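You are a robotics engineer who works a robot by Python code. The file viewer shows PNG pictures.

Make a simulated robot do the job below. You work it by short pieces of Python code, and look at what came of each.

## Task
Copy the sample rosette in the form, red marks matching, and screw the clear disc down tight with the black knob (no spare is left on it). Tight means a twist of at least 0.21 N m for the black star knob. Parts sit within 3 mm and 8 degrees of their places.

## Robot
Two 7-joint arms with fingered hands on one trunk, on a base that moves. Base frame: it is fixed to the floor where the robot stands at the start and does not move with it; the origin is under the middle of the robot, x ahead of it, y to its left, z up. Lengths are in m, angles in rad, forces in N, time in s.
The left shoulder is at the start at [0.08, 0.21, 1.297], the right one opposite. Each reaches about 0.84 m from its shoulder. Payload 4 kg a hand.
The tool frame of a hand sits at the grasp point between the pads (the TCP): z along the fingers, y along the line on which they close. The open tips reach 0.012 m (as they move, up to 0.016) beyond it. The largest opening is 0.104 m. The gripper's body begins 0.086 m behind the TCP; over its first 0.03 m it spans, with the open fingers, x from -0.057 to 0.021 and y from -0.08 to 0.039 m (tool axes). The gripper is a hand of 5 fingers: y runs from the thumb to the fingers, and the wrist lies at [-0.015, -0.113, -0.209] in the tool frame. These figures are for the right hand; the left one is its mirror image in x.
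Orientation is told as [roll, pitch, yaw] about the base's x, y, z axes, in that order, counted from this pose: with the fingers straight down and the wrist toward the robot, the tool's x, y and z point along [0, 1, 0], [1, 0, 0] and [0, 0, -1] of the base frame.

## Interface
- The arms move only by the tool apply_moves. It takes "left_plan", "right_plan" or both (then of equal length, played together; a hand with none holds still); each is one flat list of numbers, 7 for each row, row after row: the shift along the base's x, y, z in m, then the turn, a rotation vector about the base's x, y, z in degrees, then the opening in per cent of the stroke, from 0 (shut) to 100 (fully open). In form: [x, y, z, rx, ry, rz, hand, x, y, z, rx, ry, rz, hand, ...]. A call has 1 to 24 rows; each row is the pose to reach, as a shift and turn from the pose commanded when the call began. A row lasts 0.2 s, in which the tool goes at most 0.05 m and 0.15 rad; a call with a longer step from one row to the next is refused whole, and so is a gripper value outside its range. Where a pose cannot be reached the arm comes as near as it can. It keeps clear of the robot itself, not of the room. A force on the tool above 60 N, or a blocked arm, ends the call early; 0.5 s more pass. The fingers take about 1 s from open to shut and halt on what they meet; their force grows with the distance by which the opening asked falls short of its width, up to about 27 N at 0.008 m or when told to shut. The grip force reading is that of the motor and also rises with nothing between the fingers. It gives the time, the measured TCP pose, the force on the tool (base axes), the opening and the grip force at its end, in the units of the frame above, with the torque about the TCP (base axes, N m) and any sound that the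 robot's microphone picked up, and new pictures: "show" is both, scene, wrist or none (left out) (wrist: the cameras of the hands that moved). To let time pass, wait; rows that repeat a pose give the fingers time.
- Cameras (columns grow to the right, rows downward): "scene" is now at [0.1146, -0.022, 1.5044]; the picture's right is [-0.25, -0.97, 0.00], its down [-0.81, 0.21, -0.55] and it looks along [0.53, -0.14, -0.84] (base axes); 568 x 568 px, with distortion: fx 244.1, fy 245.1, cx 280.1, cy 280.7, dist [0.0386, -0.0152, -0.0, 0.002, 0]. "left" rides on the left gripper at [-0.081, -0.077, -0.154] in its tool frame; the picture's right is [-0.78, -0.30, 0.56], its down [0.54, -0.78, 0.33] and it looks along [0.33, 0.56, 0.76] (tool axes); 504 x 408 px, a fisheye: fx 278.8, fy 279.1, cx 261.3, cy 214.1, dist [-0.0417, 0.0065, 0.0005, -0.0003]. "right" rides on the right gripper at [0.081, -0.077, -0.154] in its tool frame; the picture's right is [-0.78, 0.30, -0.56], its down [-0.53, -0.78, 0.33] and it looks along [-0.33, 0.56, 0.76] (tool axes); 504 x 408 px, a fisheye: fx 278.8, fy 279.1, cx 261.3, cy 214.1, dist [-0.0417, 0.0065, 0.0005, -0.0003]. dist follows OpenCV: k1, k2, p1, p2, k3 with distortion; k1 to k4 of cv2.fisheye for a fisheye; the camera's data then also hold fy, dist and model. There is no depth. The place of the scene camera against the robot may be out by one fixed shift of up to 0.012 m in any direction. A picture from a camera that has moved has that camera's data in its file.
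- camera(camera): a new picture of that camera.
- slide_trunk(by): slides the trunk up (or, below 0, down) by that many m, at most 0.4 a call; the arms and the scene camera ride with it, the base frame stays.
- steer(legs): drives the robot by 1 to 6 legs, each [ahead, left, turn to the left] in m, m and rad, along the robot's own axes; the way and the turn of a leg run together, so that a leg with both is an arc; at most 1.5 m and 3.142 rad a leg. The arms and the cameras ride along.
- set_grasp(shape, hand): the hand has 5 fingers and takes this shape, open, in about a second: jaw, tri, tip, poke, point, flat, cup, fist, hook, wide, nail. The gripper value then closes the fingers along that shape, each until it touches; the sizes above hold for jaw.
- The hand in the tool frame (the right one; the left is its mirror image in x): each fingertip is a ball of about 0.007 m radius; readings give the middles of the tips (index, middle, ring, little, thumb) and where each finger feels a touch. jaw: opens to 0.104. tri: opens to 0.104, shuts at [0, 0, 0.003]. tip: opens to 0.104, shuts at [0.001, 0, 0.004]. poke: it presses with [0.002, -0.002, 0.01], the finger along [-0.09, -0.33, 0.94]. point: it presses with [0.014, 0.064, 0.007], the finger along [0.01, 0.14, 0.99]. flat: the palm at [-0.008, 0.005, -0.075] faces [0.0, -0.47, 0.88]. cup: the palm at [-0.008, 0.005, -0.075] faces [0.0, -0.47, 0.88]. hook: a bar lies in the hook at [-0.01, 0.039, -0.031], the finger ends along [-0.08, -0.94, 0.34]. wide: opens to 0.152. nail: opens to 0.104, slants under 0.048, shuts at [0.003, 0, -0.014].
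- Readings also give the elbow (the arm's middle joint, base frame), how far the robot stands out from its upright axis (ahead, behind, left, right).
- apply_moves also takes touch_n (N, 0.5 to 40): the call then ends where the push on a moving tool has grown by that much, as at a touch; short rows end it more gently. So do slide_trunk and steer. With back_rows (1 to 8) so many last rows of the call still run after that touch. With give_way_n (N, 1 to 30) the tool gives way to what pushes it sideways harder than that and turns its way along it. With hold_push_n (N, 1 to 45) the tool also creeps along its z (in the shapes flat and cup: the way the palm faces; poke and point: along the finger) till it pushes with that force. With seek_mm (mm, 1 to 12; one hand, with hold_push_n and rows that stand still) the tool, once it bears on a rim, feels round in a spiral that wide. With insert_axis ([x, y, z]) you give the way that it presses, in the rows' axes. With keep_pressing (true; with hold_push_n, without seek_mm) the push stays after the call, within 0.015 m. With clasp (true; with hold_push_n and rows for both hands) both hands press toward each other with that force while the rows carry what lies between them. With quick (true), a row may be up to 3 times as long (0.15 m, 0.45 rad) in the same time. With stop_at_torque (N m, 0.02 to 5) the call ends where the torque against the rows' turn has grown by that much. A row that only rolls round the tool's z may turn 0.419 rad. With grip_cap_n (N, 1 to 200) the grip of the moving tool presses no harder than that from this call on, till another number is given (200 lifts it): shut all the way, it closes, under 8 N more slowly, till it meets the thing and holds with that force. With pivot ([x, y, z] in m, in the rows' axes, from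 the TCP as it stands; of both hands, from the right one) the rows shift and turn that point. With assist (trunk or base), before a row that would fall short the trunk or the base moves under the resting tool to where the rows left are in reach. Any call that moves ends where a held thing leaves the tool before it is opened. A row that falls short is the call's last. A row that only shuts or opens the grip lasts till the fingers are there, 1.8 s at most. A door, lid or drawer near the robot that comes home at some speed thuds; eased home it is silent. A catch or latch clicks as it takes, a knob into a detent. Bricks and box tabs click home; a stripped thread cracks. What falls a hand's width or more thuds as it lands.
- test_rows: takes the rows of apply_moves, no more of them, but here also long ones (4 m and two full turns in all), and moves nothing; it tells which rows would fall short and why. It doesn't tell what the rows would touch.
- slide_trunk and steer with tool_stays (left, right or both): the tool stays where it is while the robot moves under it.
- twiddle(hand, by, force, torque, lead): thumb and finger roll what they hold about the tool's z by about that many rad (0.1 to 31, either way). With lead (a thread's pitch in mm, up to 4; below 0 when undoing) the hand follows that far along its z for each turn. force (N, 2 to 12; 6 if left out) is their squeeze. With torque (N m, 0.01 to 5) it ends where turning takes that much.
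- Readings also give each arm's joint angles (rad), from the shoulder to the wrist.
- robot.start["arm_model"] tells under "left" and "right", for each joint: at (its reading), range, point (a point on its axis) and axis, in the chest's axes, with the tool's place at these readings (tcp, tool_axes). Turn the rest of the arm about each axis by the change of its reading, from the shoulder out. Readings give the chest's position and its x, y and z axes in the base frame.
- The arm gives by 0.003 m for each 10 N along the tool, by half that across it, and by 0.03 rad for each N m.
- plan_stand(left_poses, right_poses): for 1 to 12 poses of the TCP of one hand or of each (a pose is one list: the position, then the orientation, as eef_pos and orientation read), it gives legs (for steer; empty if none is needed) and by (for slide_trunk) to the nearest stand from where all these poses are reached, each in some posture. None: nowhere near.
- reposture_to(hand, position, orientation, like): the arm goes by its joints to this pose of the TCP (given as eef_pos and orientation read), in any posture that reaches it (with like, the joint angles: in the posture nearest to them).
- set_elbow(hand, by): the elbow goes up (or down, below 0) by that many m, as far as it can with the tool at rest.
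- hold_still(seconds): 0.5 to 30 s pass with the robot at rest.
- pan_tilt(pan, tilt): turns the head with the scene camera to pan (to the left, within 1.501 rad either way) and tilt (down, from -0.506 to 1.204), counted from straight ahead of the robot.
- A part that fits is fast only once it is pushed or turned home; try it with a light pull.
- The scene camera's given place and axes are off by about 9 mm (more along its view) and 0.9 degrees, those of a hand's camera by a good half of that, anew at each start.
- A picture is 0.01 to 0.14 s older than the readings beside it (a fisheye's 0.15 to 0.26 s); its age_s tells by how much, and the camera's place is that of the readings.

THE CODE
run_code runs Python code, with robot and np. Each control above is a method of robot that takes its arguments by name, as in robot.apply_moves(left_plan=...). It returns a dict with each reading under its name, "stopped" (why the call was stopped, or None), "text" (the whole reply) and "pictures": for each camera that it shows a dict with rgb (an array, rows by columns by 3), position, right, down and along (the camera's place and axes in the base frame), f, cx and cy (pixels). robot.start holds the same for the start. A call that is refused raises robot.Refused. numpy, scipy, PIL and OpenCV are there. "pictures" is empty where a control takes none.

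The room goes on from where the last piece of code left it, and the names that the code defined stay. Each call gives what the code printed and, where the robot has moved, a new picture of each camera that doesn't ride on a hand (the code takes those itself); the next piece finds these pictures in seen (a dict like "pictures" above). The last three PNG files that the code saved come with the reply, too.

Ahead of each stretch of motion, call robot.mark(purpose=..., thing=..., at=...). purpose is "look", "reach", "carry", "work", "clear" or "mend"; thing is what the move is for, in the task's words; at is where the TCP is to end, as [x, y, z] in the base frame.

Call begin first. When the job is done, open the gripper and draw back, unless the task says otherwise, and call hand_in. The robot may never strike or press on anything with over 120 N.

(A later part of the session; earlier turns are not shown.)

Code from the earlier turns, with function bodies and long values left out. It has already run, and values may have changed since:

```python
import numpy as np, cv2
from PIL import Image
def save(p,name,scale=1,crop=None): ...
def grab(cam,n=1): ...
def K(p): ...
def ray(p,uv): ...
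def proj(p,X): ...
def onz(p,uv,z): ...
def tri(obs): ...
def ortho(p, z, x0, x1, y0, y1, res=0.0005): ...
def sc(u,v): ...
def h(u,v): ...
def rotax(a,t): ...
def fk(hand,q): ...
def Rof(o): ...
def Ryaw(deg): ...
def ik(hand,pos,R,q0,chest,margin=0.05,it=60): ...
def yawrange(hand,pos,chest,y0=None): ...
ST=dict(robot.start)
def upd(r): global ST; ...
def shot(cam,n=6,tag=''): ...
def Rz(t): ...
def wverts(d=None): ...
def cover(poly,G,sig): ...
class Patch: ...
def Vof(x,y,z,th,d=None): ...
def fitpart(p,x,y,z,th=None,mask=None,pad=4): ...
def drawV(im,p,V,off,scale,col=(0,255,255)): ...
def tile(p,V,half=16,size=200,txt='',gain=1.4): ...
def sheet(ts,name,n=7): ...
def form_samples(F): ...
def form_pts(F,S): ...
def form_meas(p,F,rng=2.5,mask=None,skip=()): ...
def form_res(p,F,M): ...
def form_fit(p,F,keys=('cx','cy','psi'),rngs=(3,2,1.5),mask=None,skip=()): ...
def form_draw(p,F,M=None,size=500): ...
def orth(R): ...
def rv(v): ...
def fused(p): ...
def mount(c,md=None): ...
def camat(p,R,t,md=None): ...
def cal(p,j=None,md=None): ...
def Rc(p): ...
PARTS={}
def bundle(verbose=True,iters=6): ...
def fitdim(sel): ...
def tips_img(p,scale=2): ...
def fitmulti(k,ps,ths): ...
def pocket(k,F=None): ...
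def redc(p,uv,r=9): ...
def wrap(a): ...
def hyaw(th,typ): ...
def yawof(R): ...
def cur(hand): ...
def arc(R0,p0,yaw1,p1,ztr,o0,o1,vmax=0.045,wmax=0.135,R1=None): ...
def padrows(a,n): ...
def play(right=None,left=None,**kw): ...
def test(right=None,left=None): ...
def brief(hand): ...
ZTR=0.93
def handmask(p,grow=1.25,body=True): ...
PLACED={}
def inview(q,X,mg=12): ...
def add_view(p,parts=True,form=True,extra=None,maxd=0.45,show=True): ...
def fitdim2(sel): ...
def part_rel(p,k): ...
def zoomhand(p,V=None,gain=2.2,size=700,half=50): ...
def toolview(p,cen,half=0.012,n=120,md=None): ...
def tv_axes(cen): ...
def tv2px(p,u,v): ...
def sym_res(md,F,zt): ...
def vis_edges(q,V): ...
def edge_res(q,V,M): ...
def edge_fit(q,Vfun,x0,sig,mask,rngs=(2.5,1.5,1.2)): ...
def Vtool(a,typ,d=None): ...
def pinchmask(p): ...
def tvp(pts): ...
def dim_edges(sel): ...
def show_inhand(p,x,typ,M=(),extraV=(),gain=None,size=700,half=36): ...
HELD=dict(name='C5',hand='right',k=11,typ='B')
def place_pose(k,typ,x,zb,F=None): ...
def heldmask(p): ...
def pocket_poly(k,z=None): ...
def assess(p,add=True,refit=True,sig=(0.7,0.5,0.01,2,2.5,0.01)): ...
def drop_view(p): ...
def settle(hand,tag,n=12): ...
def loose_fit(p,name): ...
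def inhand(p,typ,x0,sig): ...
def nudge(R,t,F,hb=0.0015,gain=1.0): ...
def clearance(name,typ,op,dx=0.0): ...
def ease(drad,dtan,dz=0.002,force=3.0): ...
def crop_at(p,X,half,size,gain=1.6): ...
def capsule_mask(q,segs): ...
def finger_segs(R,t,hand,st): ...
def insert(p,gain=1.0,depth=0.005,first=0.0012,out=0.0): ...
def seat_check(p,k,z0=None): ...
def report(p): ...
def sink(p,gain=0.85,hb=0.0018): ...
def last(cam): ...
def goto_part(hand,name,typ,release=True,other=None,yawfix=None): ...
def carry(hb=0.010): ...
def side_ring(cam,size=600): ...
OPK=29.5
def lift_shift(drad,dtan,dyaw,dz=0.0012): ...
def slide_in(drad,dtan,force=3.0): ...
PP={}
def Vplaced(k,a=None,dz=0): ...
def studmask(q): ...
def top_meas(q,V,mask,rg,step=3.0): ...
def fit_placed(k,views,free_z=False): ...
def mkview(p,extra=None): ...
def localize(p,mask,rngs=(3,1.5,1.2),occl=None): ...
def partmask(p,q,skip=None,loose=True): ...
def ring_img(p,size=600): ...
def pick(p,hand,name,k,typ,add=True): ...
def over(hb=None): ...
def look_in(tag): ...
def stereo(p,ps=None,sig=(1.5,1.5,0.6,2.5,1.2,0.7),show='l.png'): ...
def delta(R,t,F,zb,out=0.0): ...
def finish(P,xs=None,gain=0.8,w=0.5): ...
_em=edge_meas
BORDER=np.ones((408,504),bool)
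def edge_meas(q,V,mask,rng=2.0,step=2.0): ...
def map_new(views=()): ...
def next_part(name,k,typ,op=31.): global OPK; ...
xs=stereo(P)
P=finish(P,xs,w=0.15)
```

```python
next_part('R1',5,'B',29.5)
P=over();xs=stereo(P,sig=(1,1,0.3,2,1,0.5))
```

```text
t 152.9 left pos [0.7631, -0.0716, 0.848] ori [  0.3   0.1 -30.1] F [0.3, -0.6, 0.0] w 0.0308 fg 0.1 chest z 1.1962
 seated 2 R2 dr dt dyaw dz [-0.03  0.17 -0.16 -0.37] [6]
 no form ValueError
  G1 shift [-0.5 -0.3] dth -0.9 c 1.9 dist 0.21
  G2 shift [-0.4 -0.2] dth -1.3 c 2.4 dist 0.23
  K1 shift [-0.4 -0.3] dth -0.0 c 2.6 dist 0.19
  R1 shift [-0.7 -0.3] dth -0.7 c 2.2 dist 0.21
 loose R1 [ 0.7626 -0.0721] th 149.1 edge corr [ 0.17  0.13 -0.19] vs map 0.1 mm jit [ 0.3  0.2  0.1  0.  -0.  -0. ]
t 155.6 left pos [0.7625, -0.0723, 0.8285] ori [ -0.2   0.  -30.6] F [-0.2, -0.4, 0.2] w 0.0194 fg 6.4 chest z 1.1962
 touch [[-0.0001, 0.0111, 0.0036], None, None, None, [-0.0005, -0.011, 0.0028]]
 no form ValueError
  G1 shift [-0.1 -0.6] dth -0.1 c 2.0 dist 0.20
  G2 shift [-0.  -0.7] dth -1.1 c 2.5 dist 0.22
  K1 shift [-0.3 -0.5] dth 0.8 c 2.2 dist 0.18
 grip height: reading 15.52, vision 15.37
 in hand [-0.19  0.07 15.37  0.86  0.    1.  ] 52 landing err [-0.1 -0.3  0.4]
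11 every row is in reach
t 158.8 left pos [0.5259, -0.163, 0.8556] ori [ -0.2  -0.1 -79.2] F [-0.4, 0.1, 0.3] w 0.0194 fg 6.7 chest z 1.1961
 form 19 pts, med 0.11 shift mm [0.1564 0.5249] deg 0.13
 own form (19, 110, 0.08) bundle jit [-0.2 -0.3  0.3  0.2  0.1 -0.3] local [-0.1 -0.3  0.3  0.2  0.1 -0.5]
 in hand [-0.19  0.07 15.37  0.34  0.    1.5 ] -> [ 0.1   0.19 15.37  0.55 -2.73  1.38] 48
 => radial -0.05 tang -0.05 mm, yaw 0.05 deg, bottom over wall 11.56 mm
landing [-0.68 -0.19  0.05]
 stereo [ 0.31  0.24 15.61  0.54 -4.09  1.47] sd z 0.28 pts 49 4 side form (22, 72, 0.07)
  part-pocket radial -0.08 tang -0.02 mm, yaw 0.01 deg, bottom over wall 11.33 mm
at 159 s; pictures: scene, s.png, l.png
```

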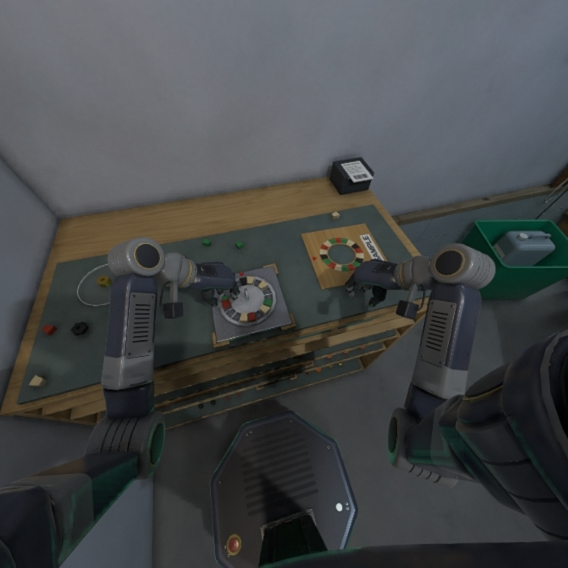

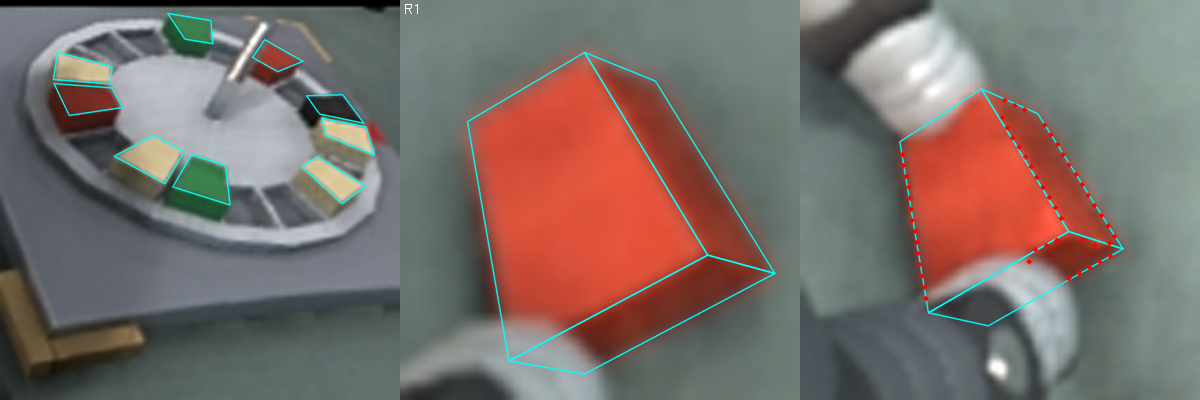

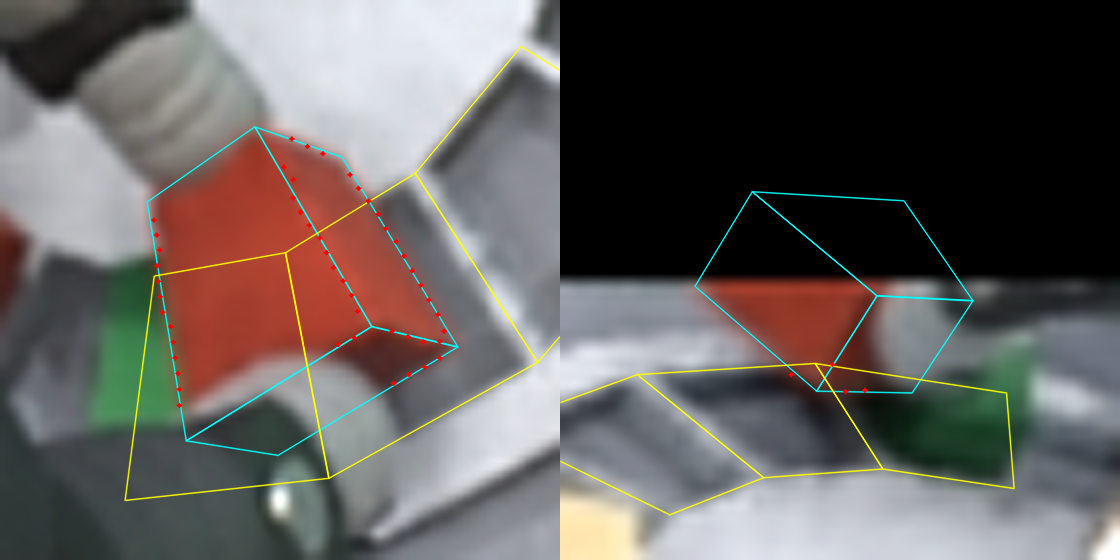

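```python
HELD['x']=(HELD['x']+xs)/2;report(P)
P=insert(P,0.0,first=0.0012,depth=0.0065)
```

```text
=> radial -0.06 tang -0.04 mm, yaw 0.03 deg, bottom over wall 11.45 mm
 cmd [ -0.     0.   -10.25] [0. 0. 0.]
STOPPED: stopped in row 5 (left hand): the force on the tool changed by as much as was asked; the commanded pose now lies on the row's line, as far along as the tool got
t 160.5 left pos [0.5261, -0.1631, 0.8407] ori [ -0.2  -0.1 -79.2] F [0.5, 0.7, 0.7] w 0.0178 fg 7.3 chest z 1.196
 own form (16, 111, 0.07)
 move error [ 0.25 -0.28 -4.57] [0.01 0.03 0.04] tips over wall 1.10
 stereo [-0.12  0.17 15.56  0.52  0.92  0.95] sd z 0.43 pts 32 6 side form (17, 71, 0.06)
  part-pocket radial -0.43 tang -0.65 mm, yaw 0.10 deg, bottom over wall -3.46 mm
at 160 s; pictures: scene, l.png
```

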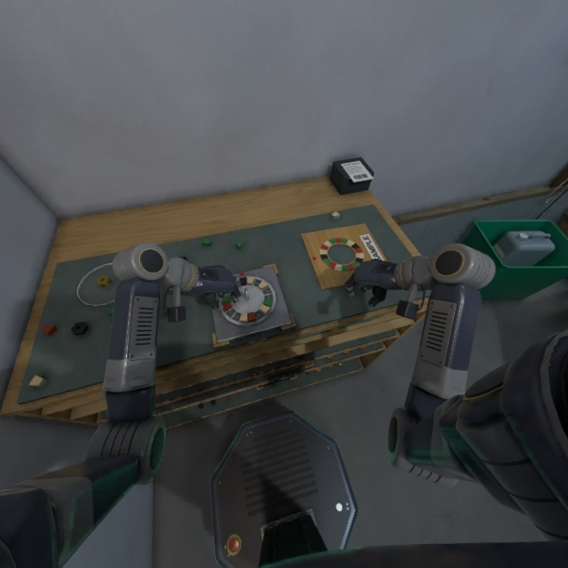

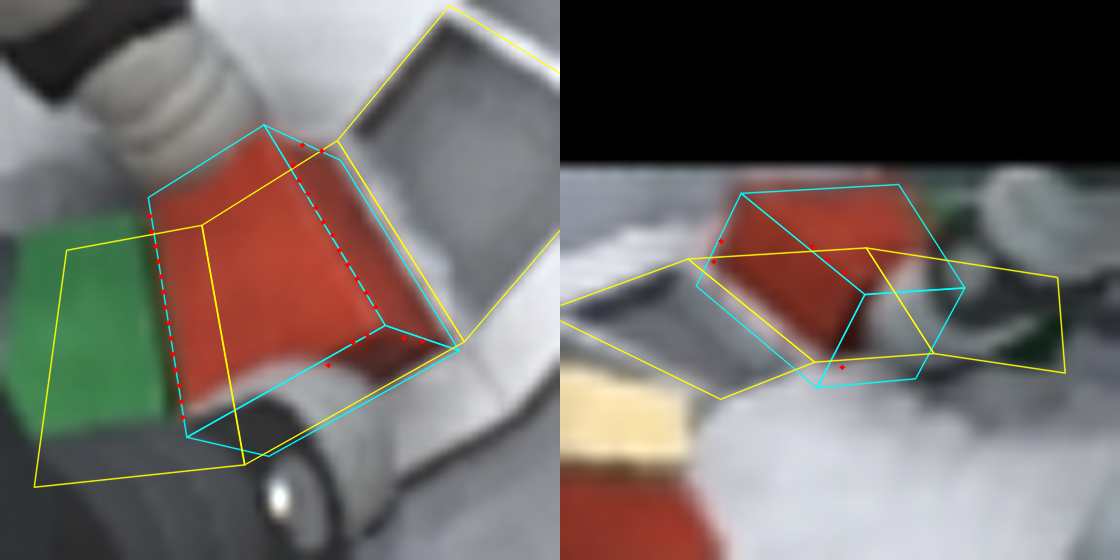

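```python
next_part('G2',6,'B')
P=over();xs=stereo(P,sig=(1,1,0.3,2,1,0.5))
```

```text
t 166.4 left pos [0.7426, -0.2263, 0.8478] ori [ 0.1  0.1 30.5] F [0.5, 0.2, 0.6] w 0.0317 fg 0.1 chest z 1.1962
 seated 5 R1 dr dt dyaw dz [-0.13 -0.12 -0.   -0.17] [6]
 no form ValueError
  G2 shift [-0.   0.8] dth -1.4 c 2.4 dist 0.21
 loose G2 [ 0.7418 -0.2264] th -149.0 edge corr [-0.54 -0.22  1.45] vs map 0.6 mm jit [ 0.  -0.4 -0.2 -0.  -0.   0. ]
t 169.1 left pos [0.7416, -0.2256, 0.8287] ori [ 0.1  0.2 31.1] F [-0.3, 0.4, -0.1] w 0.0206 fg 7.4 chest z 1.1962
 touch [[-0.0007, 0.0128, 0.0039], None, None, None, [-0.0002, -0.0082, 0.0036]]
 no form ValueError
 grip height: reading 16.21, vision 16.21
 in hand [-1.09  1.98 16.21 -2.74  0.    1.  ] 46 landing err [-0.1  0.9  1.2]
16 every row is in reach
t 173.8 left pos [0.5079, -0.1699, 0.8572] ori [ -0.2   0.1 -57.6] F [0.3, -0.5, -0.8] w 0.0197 fg 6.9 chest z 1.1966
 form 18 pts, med 0.10 shift mm [-0.4168 -0.0544] deg 0.10
 own form (19, 134, 0.1) bundle jit [ 0.5 -0.  -0.2  0.3  0.1 -0.2] local [ 0.5  0.  -0.3  0.   0.3 -0.3]
 in hand [-1.09  1.98 16.21 -1.09  0.    1.5 ] -> [-1.58  2.26 16.21  1.07 -0.31  1.13] 51
 => radial -1.48 tang 0.58 mm, yaw 2.16 deg, bottom over wall 10.96 mm
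landing [-0.4  -0.74 -0.54]
 stereo [-1.6   2.2  16.15  1.11 -0.54  1.04] sd z 0.25 pts 51 12 side form (17, 73, 0.05)
  part-pocket radial -1.45 tang 0.64 mm, yaw 2.21 deg, bottom over wall 11.03 mm
at 174 s; pictures: scene, s.png, l.png
```

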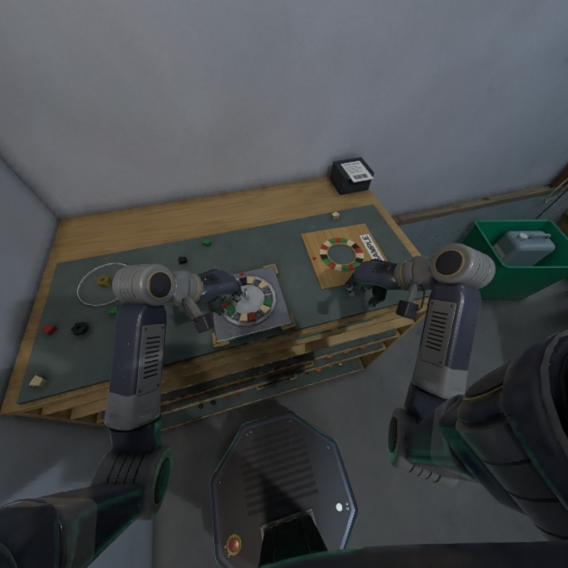

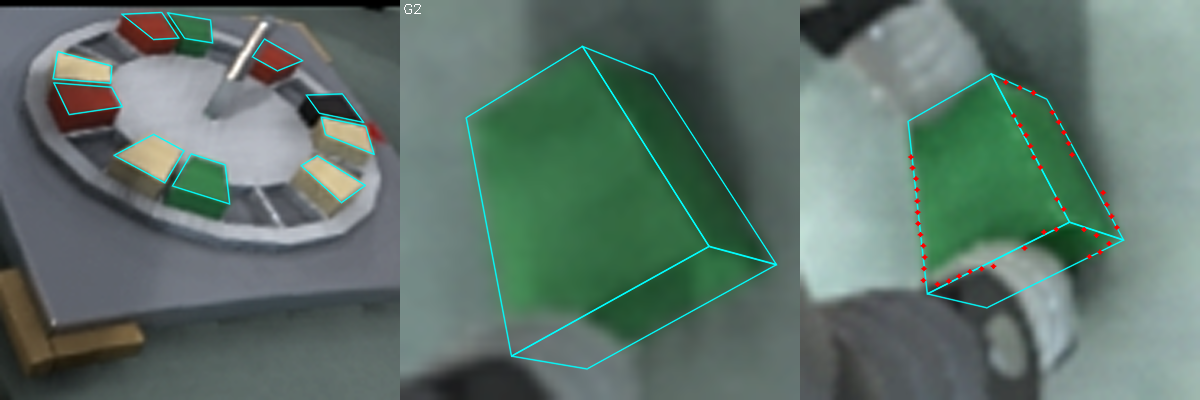

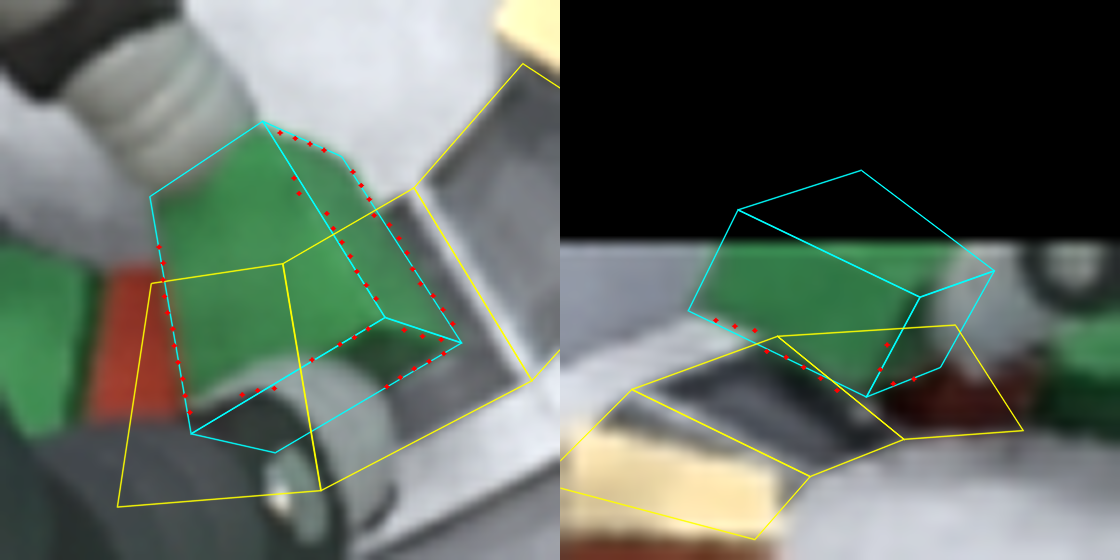

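```python
P=finish(P,xs,gain=0.75)
```

```text
=> radial -1.46 tang 0.61 mm, yaw 2.19 deg, bottom over wall 11.00 mm
 cmd [-0.1   1.16 -9.2 ] [ 0.    0.   -2.19]
t 175.2 left pos [0.5083, -0.1693, 0.8469] ori [  0.1  -0.2 -59.8] F [0.3, 0.1, 0.7] w 0.0195 fg 6.7 chest z 1.1966
 own form (15, 125, 0.09)
 move error [ 0.19 -0.42 -0.02] [-0.07 -0.41  0.14]
 => radial -0.89 tang 0.13 mm, yaw 0.14 deg, bottom over wall 1.78 mm
 stereo [-1.49  1.74 16.22  0.19  0.15  1.18] sd z 0.18 pts 33 8 side form (16, 73, 0.05)
  part-pocket radial -0.39 tang -0.07 mm, yaw -0.75 deg, bottom over wall 1.75 mm
 => radial -0.64 tang 0.03 mm, yaw -0.31 deg, bottom over wall 1.76 mm
 cmd [-0.21  0.39 -0.56] [0. 0. 0.]
STOPPED: stopped in row 4 (left hand): the force on the tool changed by as much as was asked; the commanded pose now lies on the row's line, as far along as the tool got
t 176.8 left pos [0.5076, -0.1676, 0.8409] ori [  0.2  -0.2 -59.6] F [0.1, 0.3, 0.2] w 0.0194 fg 7.1 chest z 1.1965
 own form (13, 128, 0.12)
 move error [ 0.42  0.03 -5.41] [ 0.01 -0.02  0.08] tips over wall 0.98
 stereo [-1.49  1.73 16.05 -0.66  1.48  1.09] sd z 0.31 pts 36 11 side form (16, 67, 0.05)
  part-pocket radial -0.14 tang -0.71 mm, yaw -1.52 deg, bottom over wall -4.06 mm
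at 177 s; pictures: scene, l.png
```

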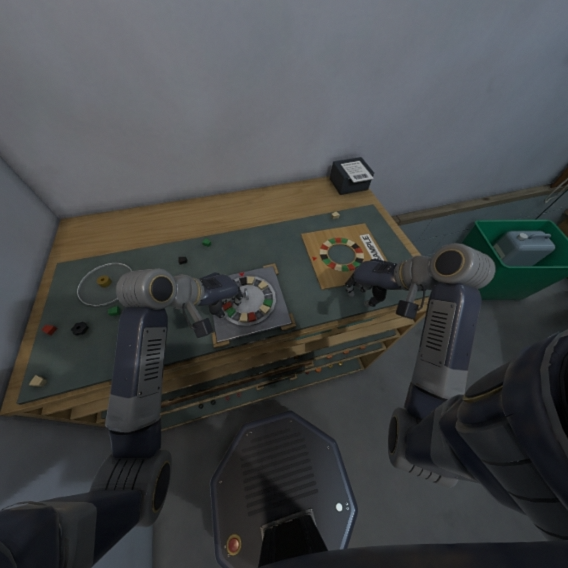

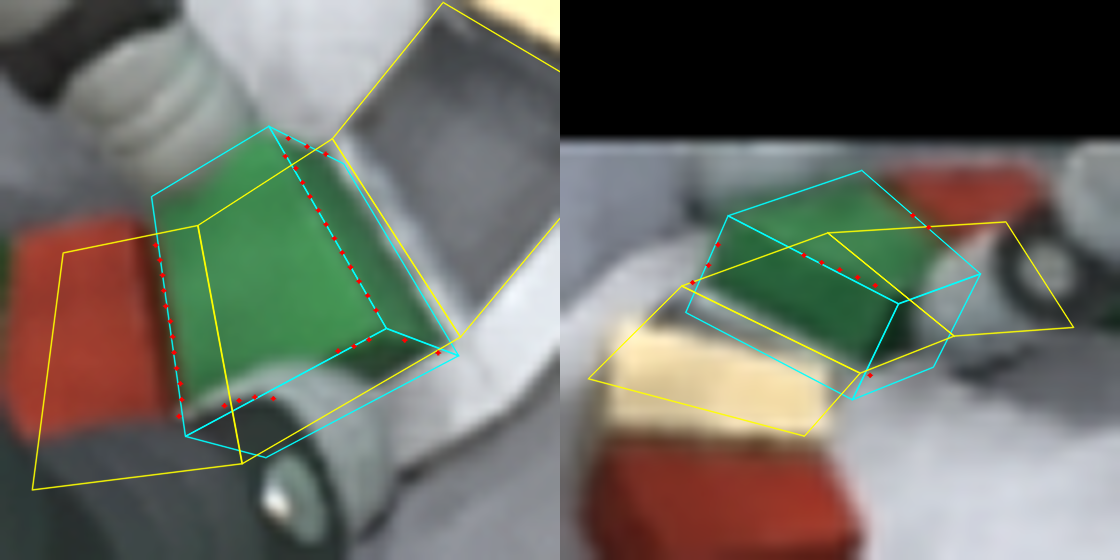

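```python
next_part('K2',7,'B')
P=over();xs=stereo(P,sig=(1,1,0.3,2,1,0.5))
```

```text
t 181.0 left pos [0.6731, 0.0281, 0.848] ori [ -0.1   0.2 -72. ] F [-0.6, -0.3, -1.2] w 0.0305 fg 0.0 chest z 1.1957
 seated 6 G2 dr dt dyaw dz [0.06 0.04 0.14 0.11] [10]
 form 8 pts, med 0.04 shift mm [0.0951 1.0837] deg -13.07
  G3 shift [-0.4  1.3] dth 0.1 c 1.1 dist 0.18
  K2 shift [-0.5  0.4] dth 0.7 c 1.3 dist 0.21
  K3 shift [-0.5  0.2] dth -0.7 c 2.2 dist 0.19
 loose K2 [0.6745 0.0251] th 109.1 edge corr [-0.03 -0.25  0.32] vs map 0.2 mm jit [ 0.4 -0.3 -0.  -0.1 -0.1  0. ]
t 183.7 left pos [0.6778, 0.0259, 0.8281] ori [ -0.2   0.2 -71.2] F [-0.1, 0.1, -0.1] w 0.018 fg 7.1 chest z 1.1957
 touch [[0.0003, 0.012, 0.004], None, None, None, [-0.0005, -0.0104, 0.0033]]
 form 7 pts, med 0.05 shift mm [1.0664 0.6354] deg 0.71
  G1 shift [0.5 1.2] dth 2.2 c 3.5 dist 0.32
  K3 shift [ 0.3 -0.2] dth -0.6 c 2.1 dist 0.17
 grip height: reading 15.01, vision 15.04
 in hand [-1.61  1.16 15.04  0.17  0.    1.  ] 51 landing err [ 1.4 -0.2  0. ]
11 every row is in reach
t 187.0 left pos [0.4927, -0.1821, 0.8571] ori [  0.3  -0.3 -38.6] F [0.6, -0.4, 0.3] w 0.0181 fg 6.7 chest z 1.1959
 form 14 pts, med 0.02 shift mm [-0.3559  0.0963] deg 0.16
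 own form (14, 150, 0.05) bundle jit [0. 0. 0. 0. 0. 0.] local [ 0.5 -0.2 -0.2  0.1  0.4  0.4]
 in hand [-1.61  1.16 15.04  0.07  0.    1.5 ] -> [-1.64  0.42 15.04  0.35 -0.7   1.21] 47
 => radial 0.05 tang 0.59 mm, yaw 0.59 deg, bottom over wall 12.17 mm
landing [-0.57 -1.49  0.68]
 stereo [-1.41  0.82 15.42  0.56 -0.8   0.88] sd z 0.27 pts 50 13 side form (16, 73, 0.06)
  part-pocket radial -0.40 tang 0.38 mm, yaw 0.80 deg, bottom over wall 11.80 mm
at 187 s; pictures: scene, s.png, l.png
```

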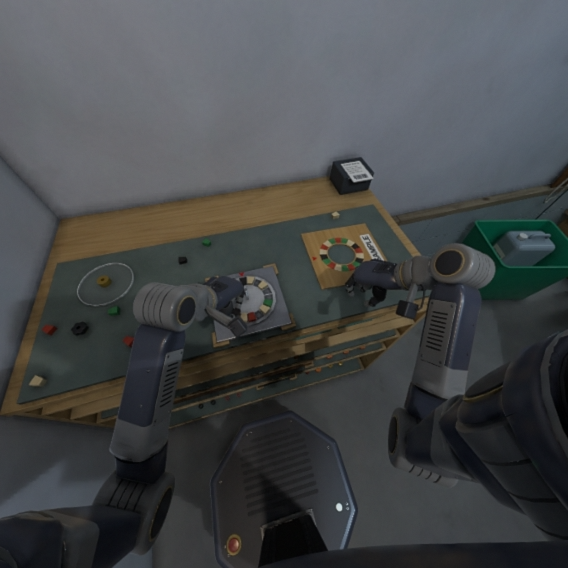

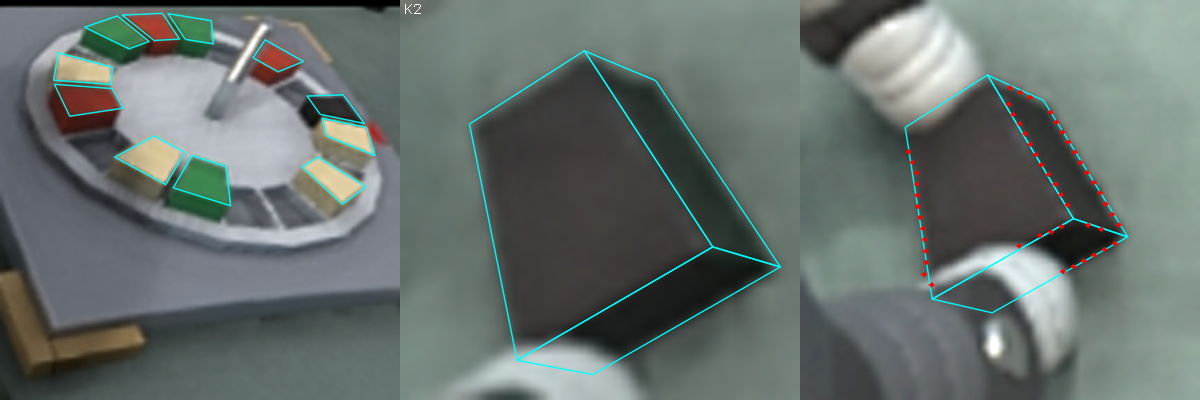

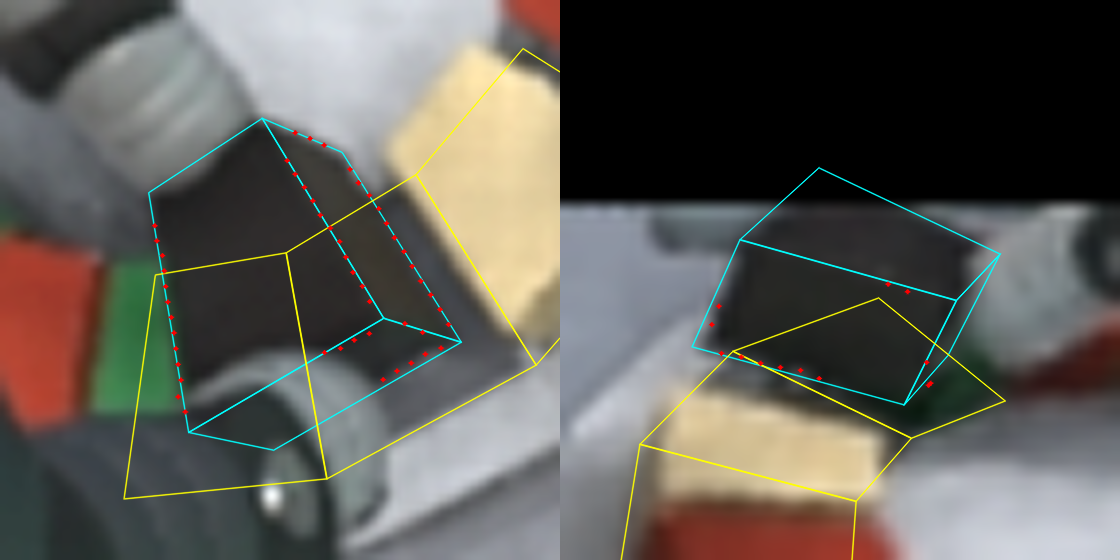

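```python
P=finish(P,xs,gain=0.7)
```

```text
=> radial -0.18 tang 0.49 mm, yaw 0.70 deg, bottom over wall 11.99 mm
 cmd [  0.12   0.34 -10.19] [0. 0. 0.]
t 188.3 left pos [0.4928, -0.1825, 0.8467] ori [  0.3  -0.3 -38.6] F [0.1, -0.1, 0.2] w 0.0181 fg 6.6 chest z 1.1959
 own form (14, 136, 0.07)
 move error [-0.23  0.03  1.04] [ 0.04  0.12 -0.01]
 => radial 0.18 tang 0.28 mm, yaw 0.68 deg, bottom over wall 2.84 mm
 stereo [-1.54  0.51 15.37 -0.07 -0.98  1.  ] sd z 0.18 pts 31 9 side form (16, 68, 0.06)
  part-pocket radial 0.27 tang 0.33 mm, yaw 0.15 deg, bottom over wall 2.70 mm
 => radial 0.23 tang 0.30 mm, yaw 0.42 deg, bottom over wall 2.77 mm
 cmd [ 0.26  0.07 -1.57] [0. 0. 0.]
STOPPED: stopped in row 3 (left hand): the force on the tool changed by as much as was asked; the commanded pose now lies on the row's line, as far along as the tool got
t 189.5 left pos [0.4953, -0.1816, 0.8445] ori [  0.3  -0.3 -38.6] F [-1.1, -0.1, 1.0] w 0.0194 fg 7.1 chest z 1.1959
 own form (14, 136, 0.08)
 move error [ 0.66 -0.57 -1.02] [-0.09 -0.05 -0.05] tips over wall 4.48
 stereo [-1.16  0.43 15.24 -1.48 -0.71  1.19] sd z 0.33 pts 28 13 side form (16, 65, 0.04)
  part-pocket radial -0.67 tang -0.26 mm, yaw -1.30 deg, bottom over wall 0.25 mm
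at 190 s; pictures: scene, l.png
```

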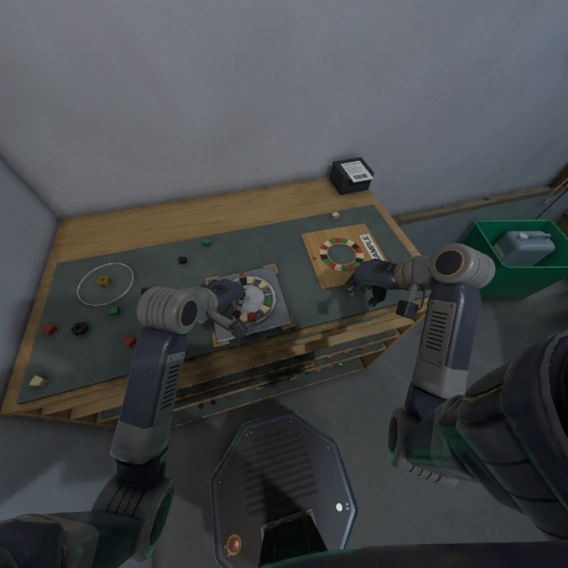

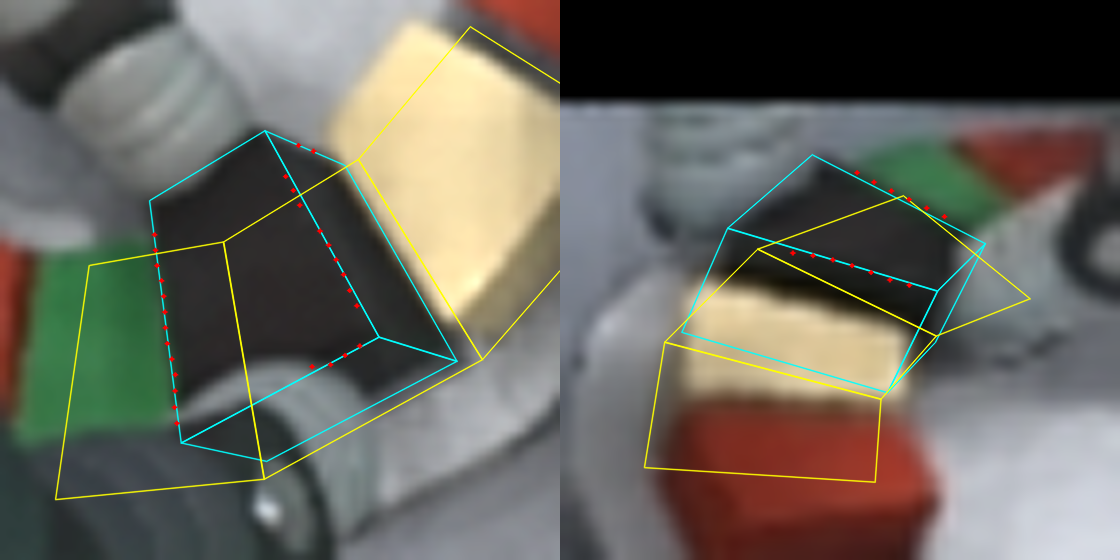

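```python
HELD['x']=np.array([-1.3,0.5,15.3,-0.8,-0.8,1.1]);tb=cal(P)['Tc'][1]
P=lift_shift(0.35,0.1,0.0,dz=0.001);print(Rz(-pocket(7)[1])@(cal(P)['Tc'][1]-tb)*1e3);report(P);xs=stereo(P,sig=(0.4,0.6,0.15,1,0.5,0.3))
```

```text
t 190.5 left pos [0.4942, -0.1801, 0.8451] ori [  0.3  -0.3 -38.6] F [-0.5, -0.8, -0.3] w 0.0194 fg 6.8 chest z 1.1959
 own form (12, 137, 0.09)
[ 0.4063 -0.1546  0.4584]
 => radial -0.34 tang -0.27 mm, yaw -0.60 deg, bottom over wall 0.64 mm
 stereo [-1.12  0.39 15.35 -1.71 -0.73  1.08] sd z 0.18 pts 28 12 side form (15, 66, 0.07)
  part-pocket radial -0.24 tang -0.46 mm, yaw -1.50 deg, bottom over wall 0.59 mm
at 191 s; pictures: scene, l.png
```

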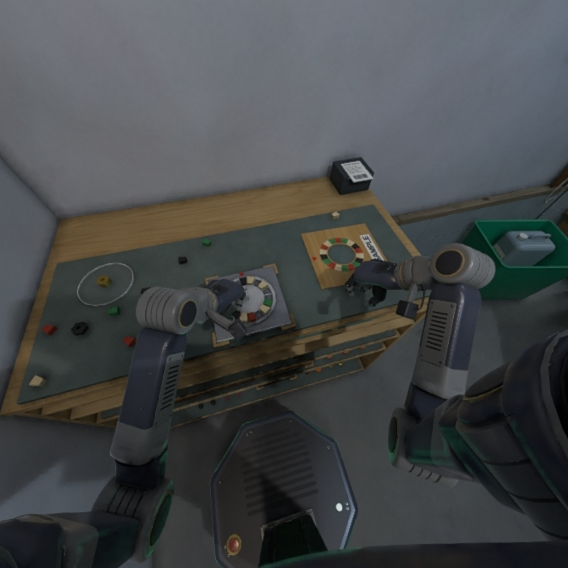

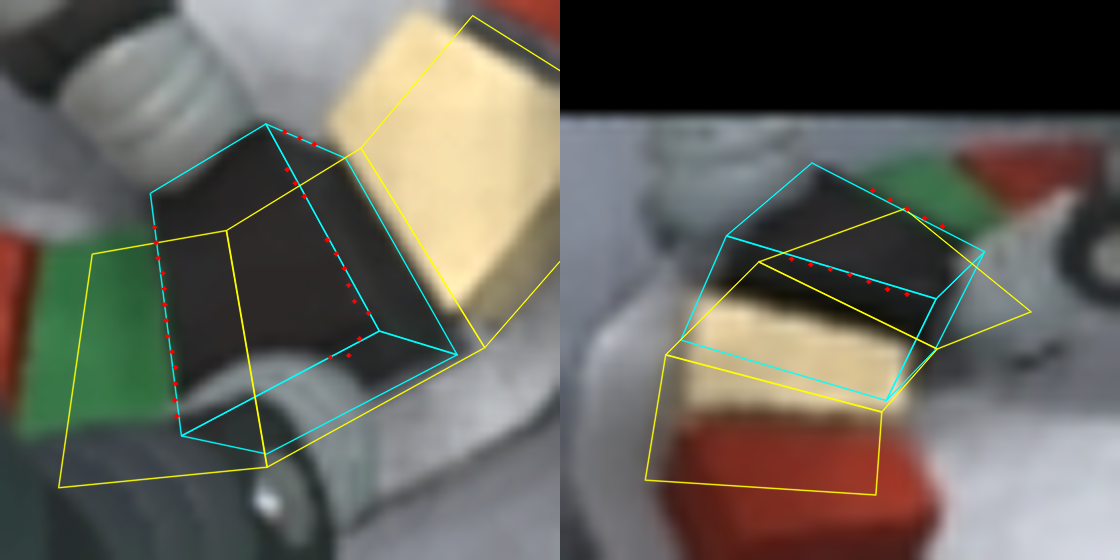

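```python
HELD['x']=HELD['x']*0.3+xs*0.7;report(P)
P=insert(P,0.7,first=0.0006,depth=0.0065)
```

```text
=> radial -0.27 tang -0.41 mm, yaw -1.23 deg, bottom over wall 0.61 mm
 cmd [-0.34 -0.1  -0.01] [0.   0.   1.23]
STOPPED: stopped in row 4 (left hand): the force on the tool changed by as much as was asked; the commanded pose now lies on the row's line, as far along as the tool got
t 191.9 left pos [0.4931, -0.1811, 0.8406] ori [  0.1  -0.2 -37.4] F [0.2, 0.5, 0.1] w 0.0195 fg 7.2 chest z 1.1958
 own form (13, 141, 0.06)
 move error [-0.75  0.2  -3.62] [-0.05  0.16 -0.03] tips over wall 1.32
 stereo [-1.24  0.2  15.06 -2.36 -0.46  1.26] sd z 0.44 pts 21 7 side form (16, 62, 0.04)
  part-pocket radial 0.89 tang 0.25 mm, yaw -0.96 deg, bottom over wall -2.74 mm
at 192 s; pictures: scene, l.png
```

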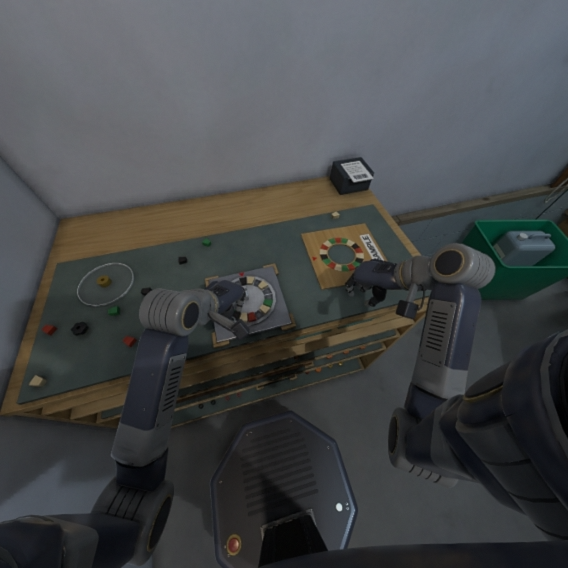

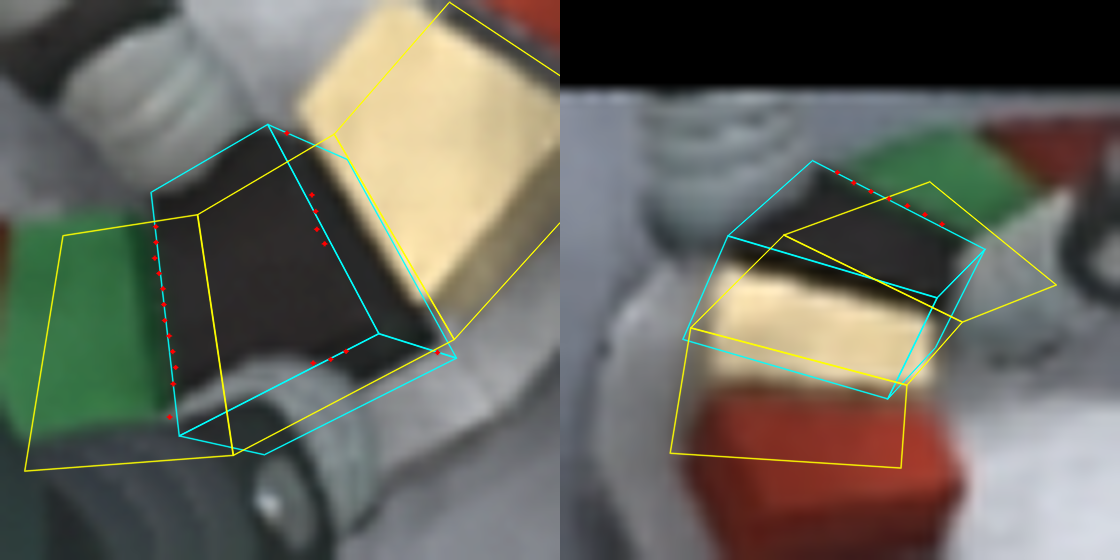

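```python
OUT=0.0002
def delta(R,t,F,zb,out=0.0):
    x=HELD['x'].copy();xy,a=pocket(HELD['k'],F);xy=xy+OUT*np.array([np.cos(a),np.sin(a)])
    V=Vtool(x,HELD['typ'])@R.T;u=V[0]+V[1]-V[2]-V[3];dy=wrap(a-np.arctan2(u[1],u[0]))
    if abs(dy)<np.radians(0.8): dy=0.0
    t1=np.r_[xy,zb]-Rz(dy)@V[:4].mean(0)
    return t1-t,np.array([0,0,np.degrees(dy)])
def finish(P,xs=None,gain=0.75,w=0.5):
    if xs is not None: HELD['x']=HELD['x']*(1-w)+xs*w
    e,hb=report(P);n=np.linalg.norm(e-[OUT*1e3,0])
    if n>0.35:
        P=sink(P,gain);assert not ST['stopped'];xs=stereo(P,sig=(0.3,0.3,0.15,0.8,0.4,0.3));HELD['x']=(HELD['x']+xs)/2;e,hb=report(P);n=np.linalg.norm(e-[OUT*1e3,0])
        assert n<1.6 and hb>0.2
    return insert(P,0.6 if n>0.45 else 0.0,first=min(0.0012,hb*1e-3),depth=0.0065)
next_part('G3',14,'A')
P=over();xs=stereo(P,sig=(1,1,0.4,2,1,0.5))
```

```text
t 196.8 left pos [0.5908, 0.1244, 0.848] ori [ -0.1   0.1 -85.8] F [-0.1, 0.1, 1.0] w 0.0334 fg 0.1 chest z 1.1956
 seated 7 K2 dr dt dyaw dz [-0.05  0.01  0.31 -1.2 ] [9]
 form 5 pts, med 0.17 shift mm [ 2.9764 -9.1695] deg -1.28
  G3 shift [-0.6 -0.4] dth -0.8 c 1.6 dist 0.21
  R3 shift [-0.5 -0.4] dth 0.6 c 2.8 dist 0.21
 loose G3 [0.59   0.1225] th -86.2 edge corr [ 0.1  -0.06  0.35] vs map 0.1 mm jit [ 0.4  0.3  0.   0.  -0.1 -0. ]
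t 199.7 left pos [0.5885, 0.1228, 0.8286] ori [ -0.2  -0.1 -86.2] F [-0.2, -0.3, -0.1] w 0.0195 fg 7.3 chest z 1.1956
 touch [[-0.0003, 0.0121, 0.0043], None, None, None, [0.0003, -0.0104, 0.0026]]
 form 4 pts, med 0.08 shift mm [ -3.8528 -11.6881] deg 5.64
  R3 shift [-0.6 -1.1] dth 0.7 c 2.9 dist 0.19
 grip height: reading 15.23, vision 14.88
 in hand [ 1.32  0.22 14.88  0.45  0.    1.  ] 45 landing err [-1.5 -0.3 -0.1]
13 every row is in reach
t 203.3 left pos [0.5465, -0.2733, 0.8542] ori [  0.1  -0.1 -78.7] F [0.7, 0.0, -0.8] w 0.0189 fg 6.7 chest z 1.1945
 form 13 pts, med 0.11 shift mm [ 0.2836 -0.5971] deg -0.10
 own form (15, 173, 0.14) bundle jit [0. 0. 0. 0. 0. 0.] local [-0.4  0.7  0.7  0.7 -0.4 -1.1]
 in hand [ 1.32  0.22 14.88  0.18  0.    1.5 ] -> [ 1.86  0.44 14.88 -0.4   2.35  1.61] 44
 => radial -0.44 tang 1.59 mm, yaw -0.41 deg, bottom over wall 11.19 mm
landing [ 0.37 -0.24 -0.33]
 stereo [ 1.88  0.48 14.93 -0.28  2.9   1.77] sd z 0.25 pts 44 21 side form (12, 60, 0.09)
  part-pocket radial -0.42 tang 1.70 mm, yaw -0.28 deg, bottom over wall 11.14 mm
at 203 s; pictures: scene, s.png, l.png
```

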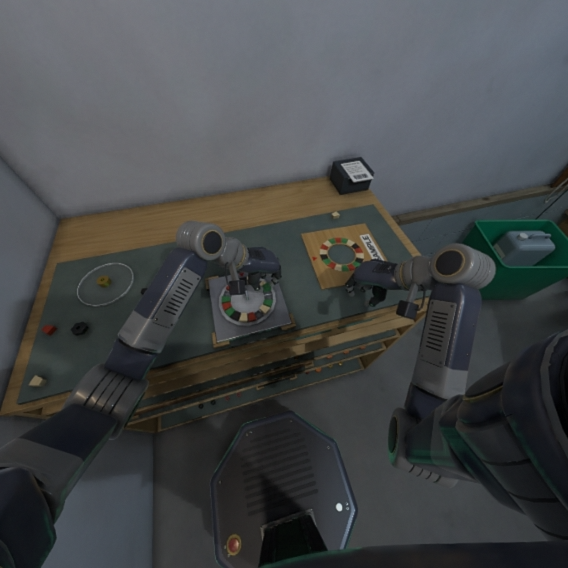

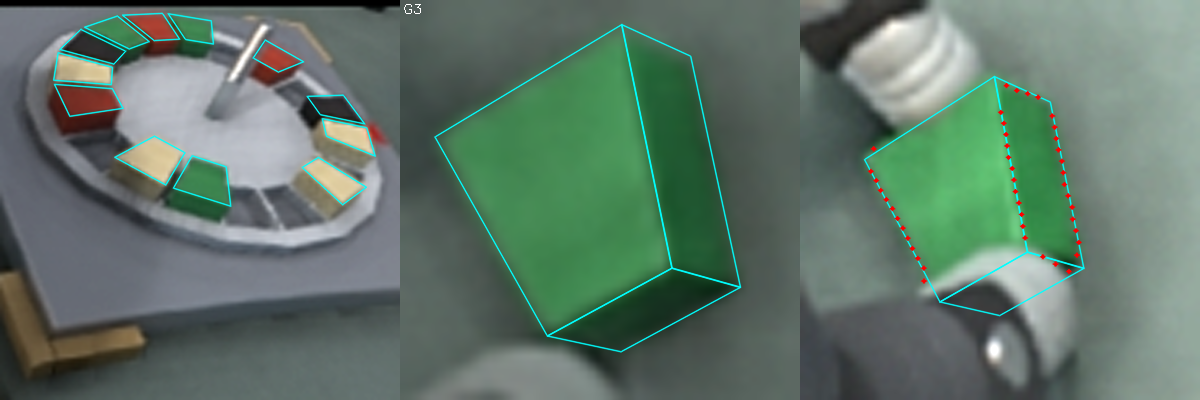

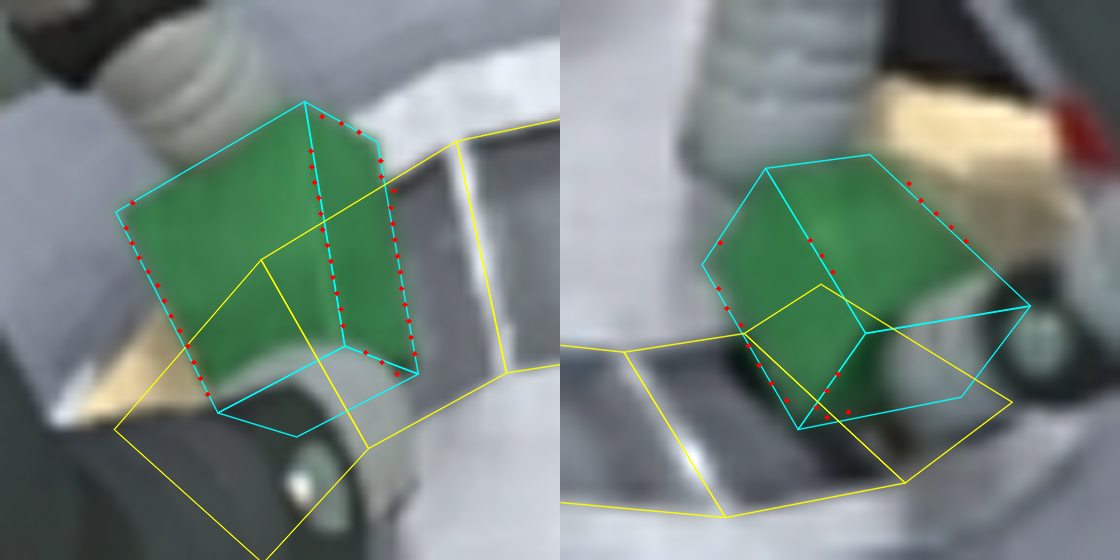

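```python
P=finish(P,xs,gain=0.7)
```

```text
=> radial -0.43 tang 1.64 mm, yaw -0.35 deg, bottom over wall 11.16 mm
 cmd [-1.04 -0.65 -9.36] [0. 0. 0.]
t 204.6 left pos [0.5454, -0.2738, 0.8458] ori [  0.1   0.  -78.7] F [0.5, 0.4, 0.1] w 0.0189 fg 6.9 chest z 1.1945
 own form (10, 174, 0.13)
 move error [-0.24 -0.31  0.51] [0.01 0.01 0.04]
 => radial 0.26 tang 0.19 mm, yaw -0.31 deg, bottom over wall 2.31 mm
 stereo [ 1.98  0.42 14.91 -0.1   2.41  1.64] sd z 0.18 pts 31 14 side form (8, 63, 0.08)
  part-pocket radial 0.23 tang 0.27 mm, yaw -0.07 deg, bottom over wall 2.30 mm
 => radial 0.25 tang 0.23 mm, yaw -0.19 deg, bottom over wall 2.31 mm
 cmd [-0.    0.   -1.11] [0. 0. 0.]
STOPPED: stopped in row 4 (left hand): the force on the tool changed by as much as was asked; the commanded pose now lies on the row's line, as far along as the tool got
t 206.1 left pos [0.547, -0.274, 0.841] ori [  0.1   0.  -78.7] F [0.3, -0.1, -0.8] w 0.0187 fg 7.2 chest z 1.1944
 own form (11, 181, 0.13)
 move error [ 0.74 -0.22 -4.04] [ 0.01  0.02 -0.01] tips over wall 1.05
 stereo [ 2.08  0.13 15.15  0.71  1.99  1.94] sd z 0.31 pts 21 13 side form (6, 62, 0.03)
  part-pocket radial 0.25 tang 0.97 mm, yaw 0.73 deg, bottom over wall -3.09 mm
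at 206 s; pictures: scene, l.png
```

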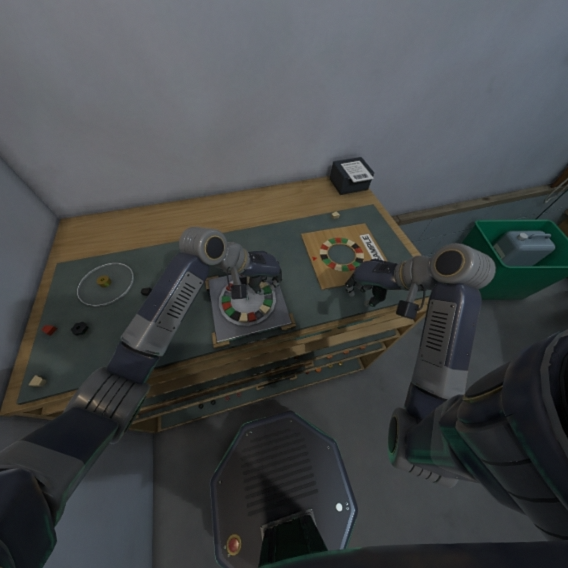

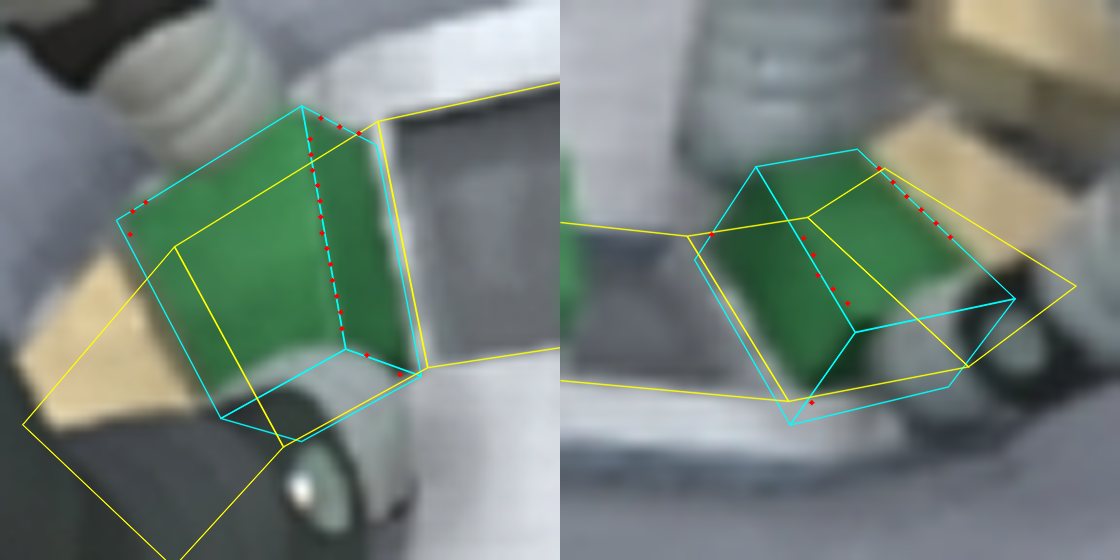

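```python
def pretest(name,typ):
    R0_,t0_=cal(last('left'))['Tc'];a=arc(R0_,t0_,hyaw(PARTS[name]['th'],typ),np.r_[PARTS[name]['xy'],0.83],ZTR,28,31);tx=test(left=a);print(len(a),tx.split('\n')[0]);assert tx.startswith('every row')
pretest('R3','A');next_part('R3',16,'A')
P=over();xs=stereo(P,sig=(1,1,0.4,2,1,0.5))
```

```text
13 every row is in reach
t 211.5 left pos [0.4973, 0.0788, 0.8494] ori [  -0.1   -0.1 -129.5] F [-0.2, -0.2, -0.1] w 0.0315 fg 0.0 chest z 1.1956
 seated 14 G3 dr dt dyaw dz [0.31 0.17 0.07 0.02] [16]
 no form ValueError
  K3 shift [-0.6 -0.7] dth -0.1 c 2.7 dist 0.27
  R3 shift [-0.  -0.9] dth 0.6 c 3.6 dist 0.21
 loose R3 [0.4972 0.0775] th -128.0 edge corr [0.26 0.01 0.92] vs map 0.4 mm jit [ 0.1  0.6  0.   0.  -0.1  0.1]
t 214.1 left pos [0.4984, 0.0778, 0.8282] ori [  -0.2    0.1 -128.2] F [0.0, -0.1, -0.2] w 0.017 fg 6.9 chest z 1.1956
 touch [[-0.0014, 0.0098, 0.0041], None, None, None, [-0.0003, -0.0124, 0.0034]]
 no form ValueError
  K3 shift [0.3 0.7] dth -0.3 c 2.6 dist 0.26
 grip height: reading 15.46, vision 15.54
 in hand [-0.17 -1.06 15.54 -1.13  0.    1.  ] 46 landing err [-0.2 -0.1  0.5]
16 every row is in reach
t 218.8 left pos [0.5822, -0.2538, 0.8546] ori [  0.3   0.3 -37.9] F [-0.3, 0.0, 0.2] w 0.017 fg 6.9 chest z 1.196
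 form 12 pts, med 0.10 shift mm [ 0.2803 -0.0468] deg 2.72
 own form (11, 189, 0.09) bundle jit [0. 0. 0. 0. 0. 0.] local [-0.4  0.1  0.5 -0.2 -0.3 -0.8]
 in hand [-0.17 -1.06 15.54 -0.45  0.    1.5 ] -> [-0.47 -0.54 15.54 -0.   -3.72  1.65] 47
 => radial 0.70 tang -0.76 mm, yaw 0.80 deg, bottom over wall 10.19 mm
landing [ 0.51 -1.01 -1.33]
 stereo [-0.03 -0.87 16.21 -0.78 -5.09  1.6 ] sd z 0.39 pts 45 10 side form (10, 66, 0.1)
  part-pocket radial 0.38 tang -0.56 mm, yaw 0.02 deg, bottom over wall 9.54 mm
at 219 s; pictures: scene, s.png, l.png
```

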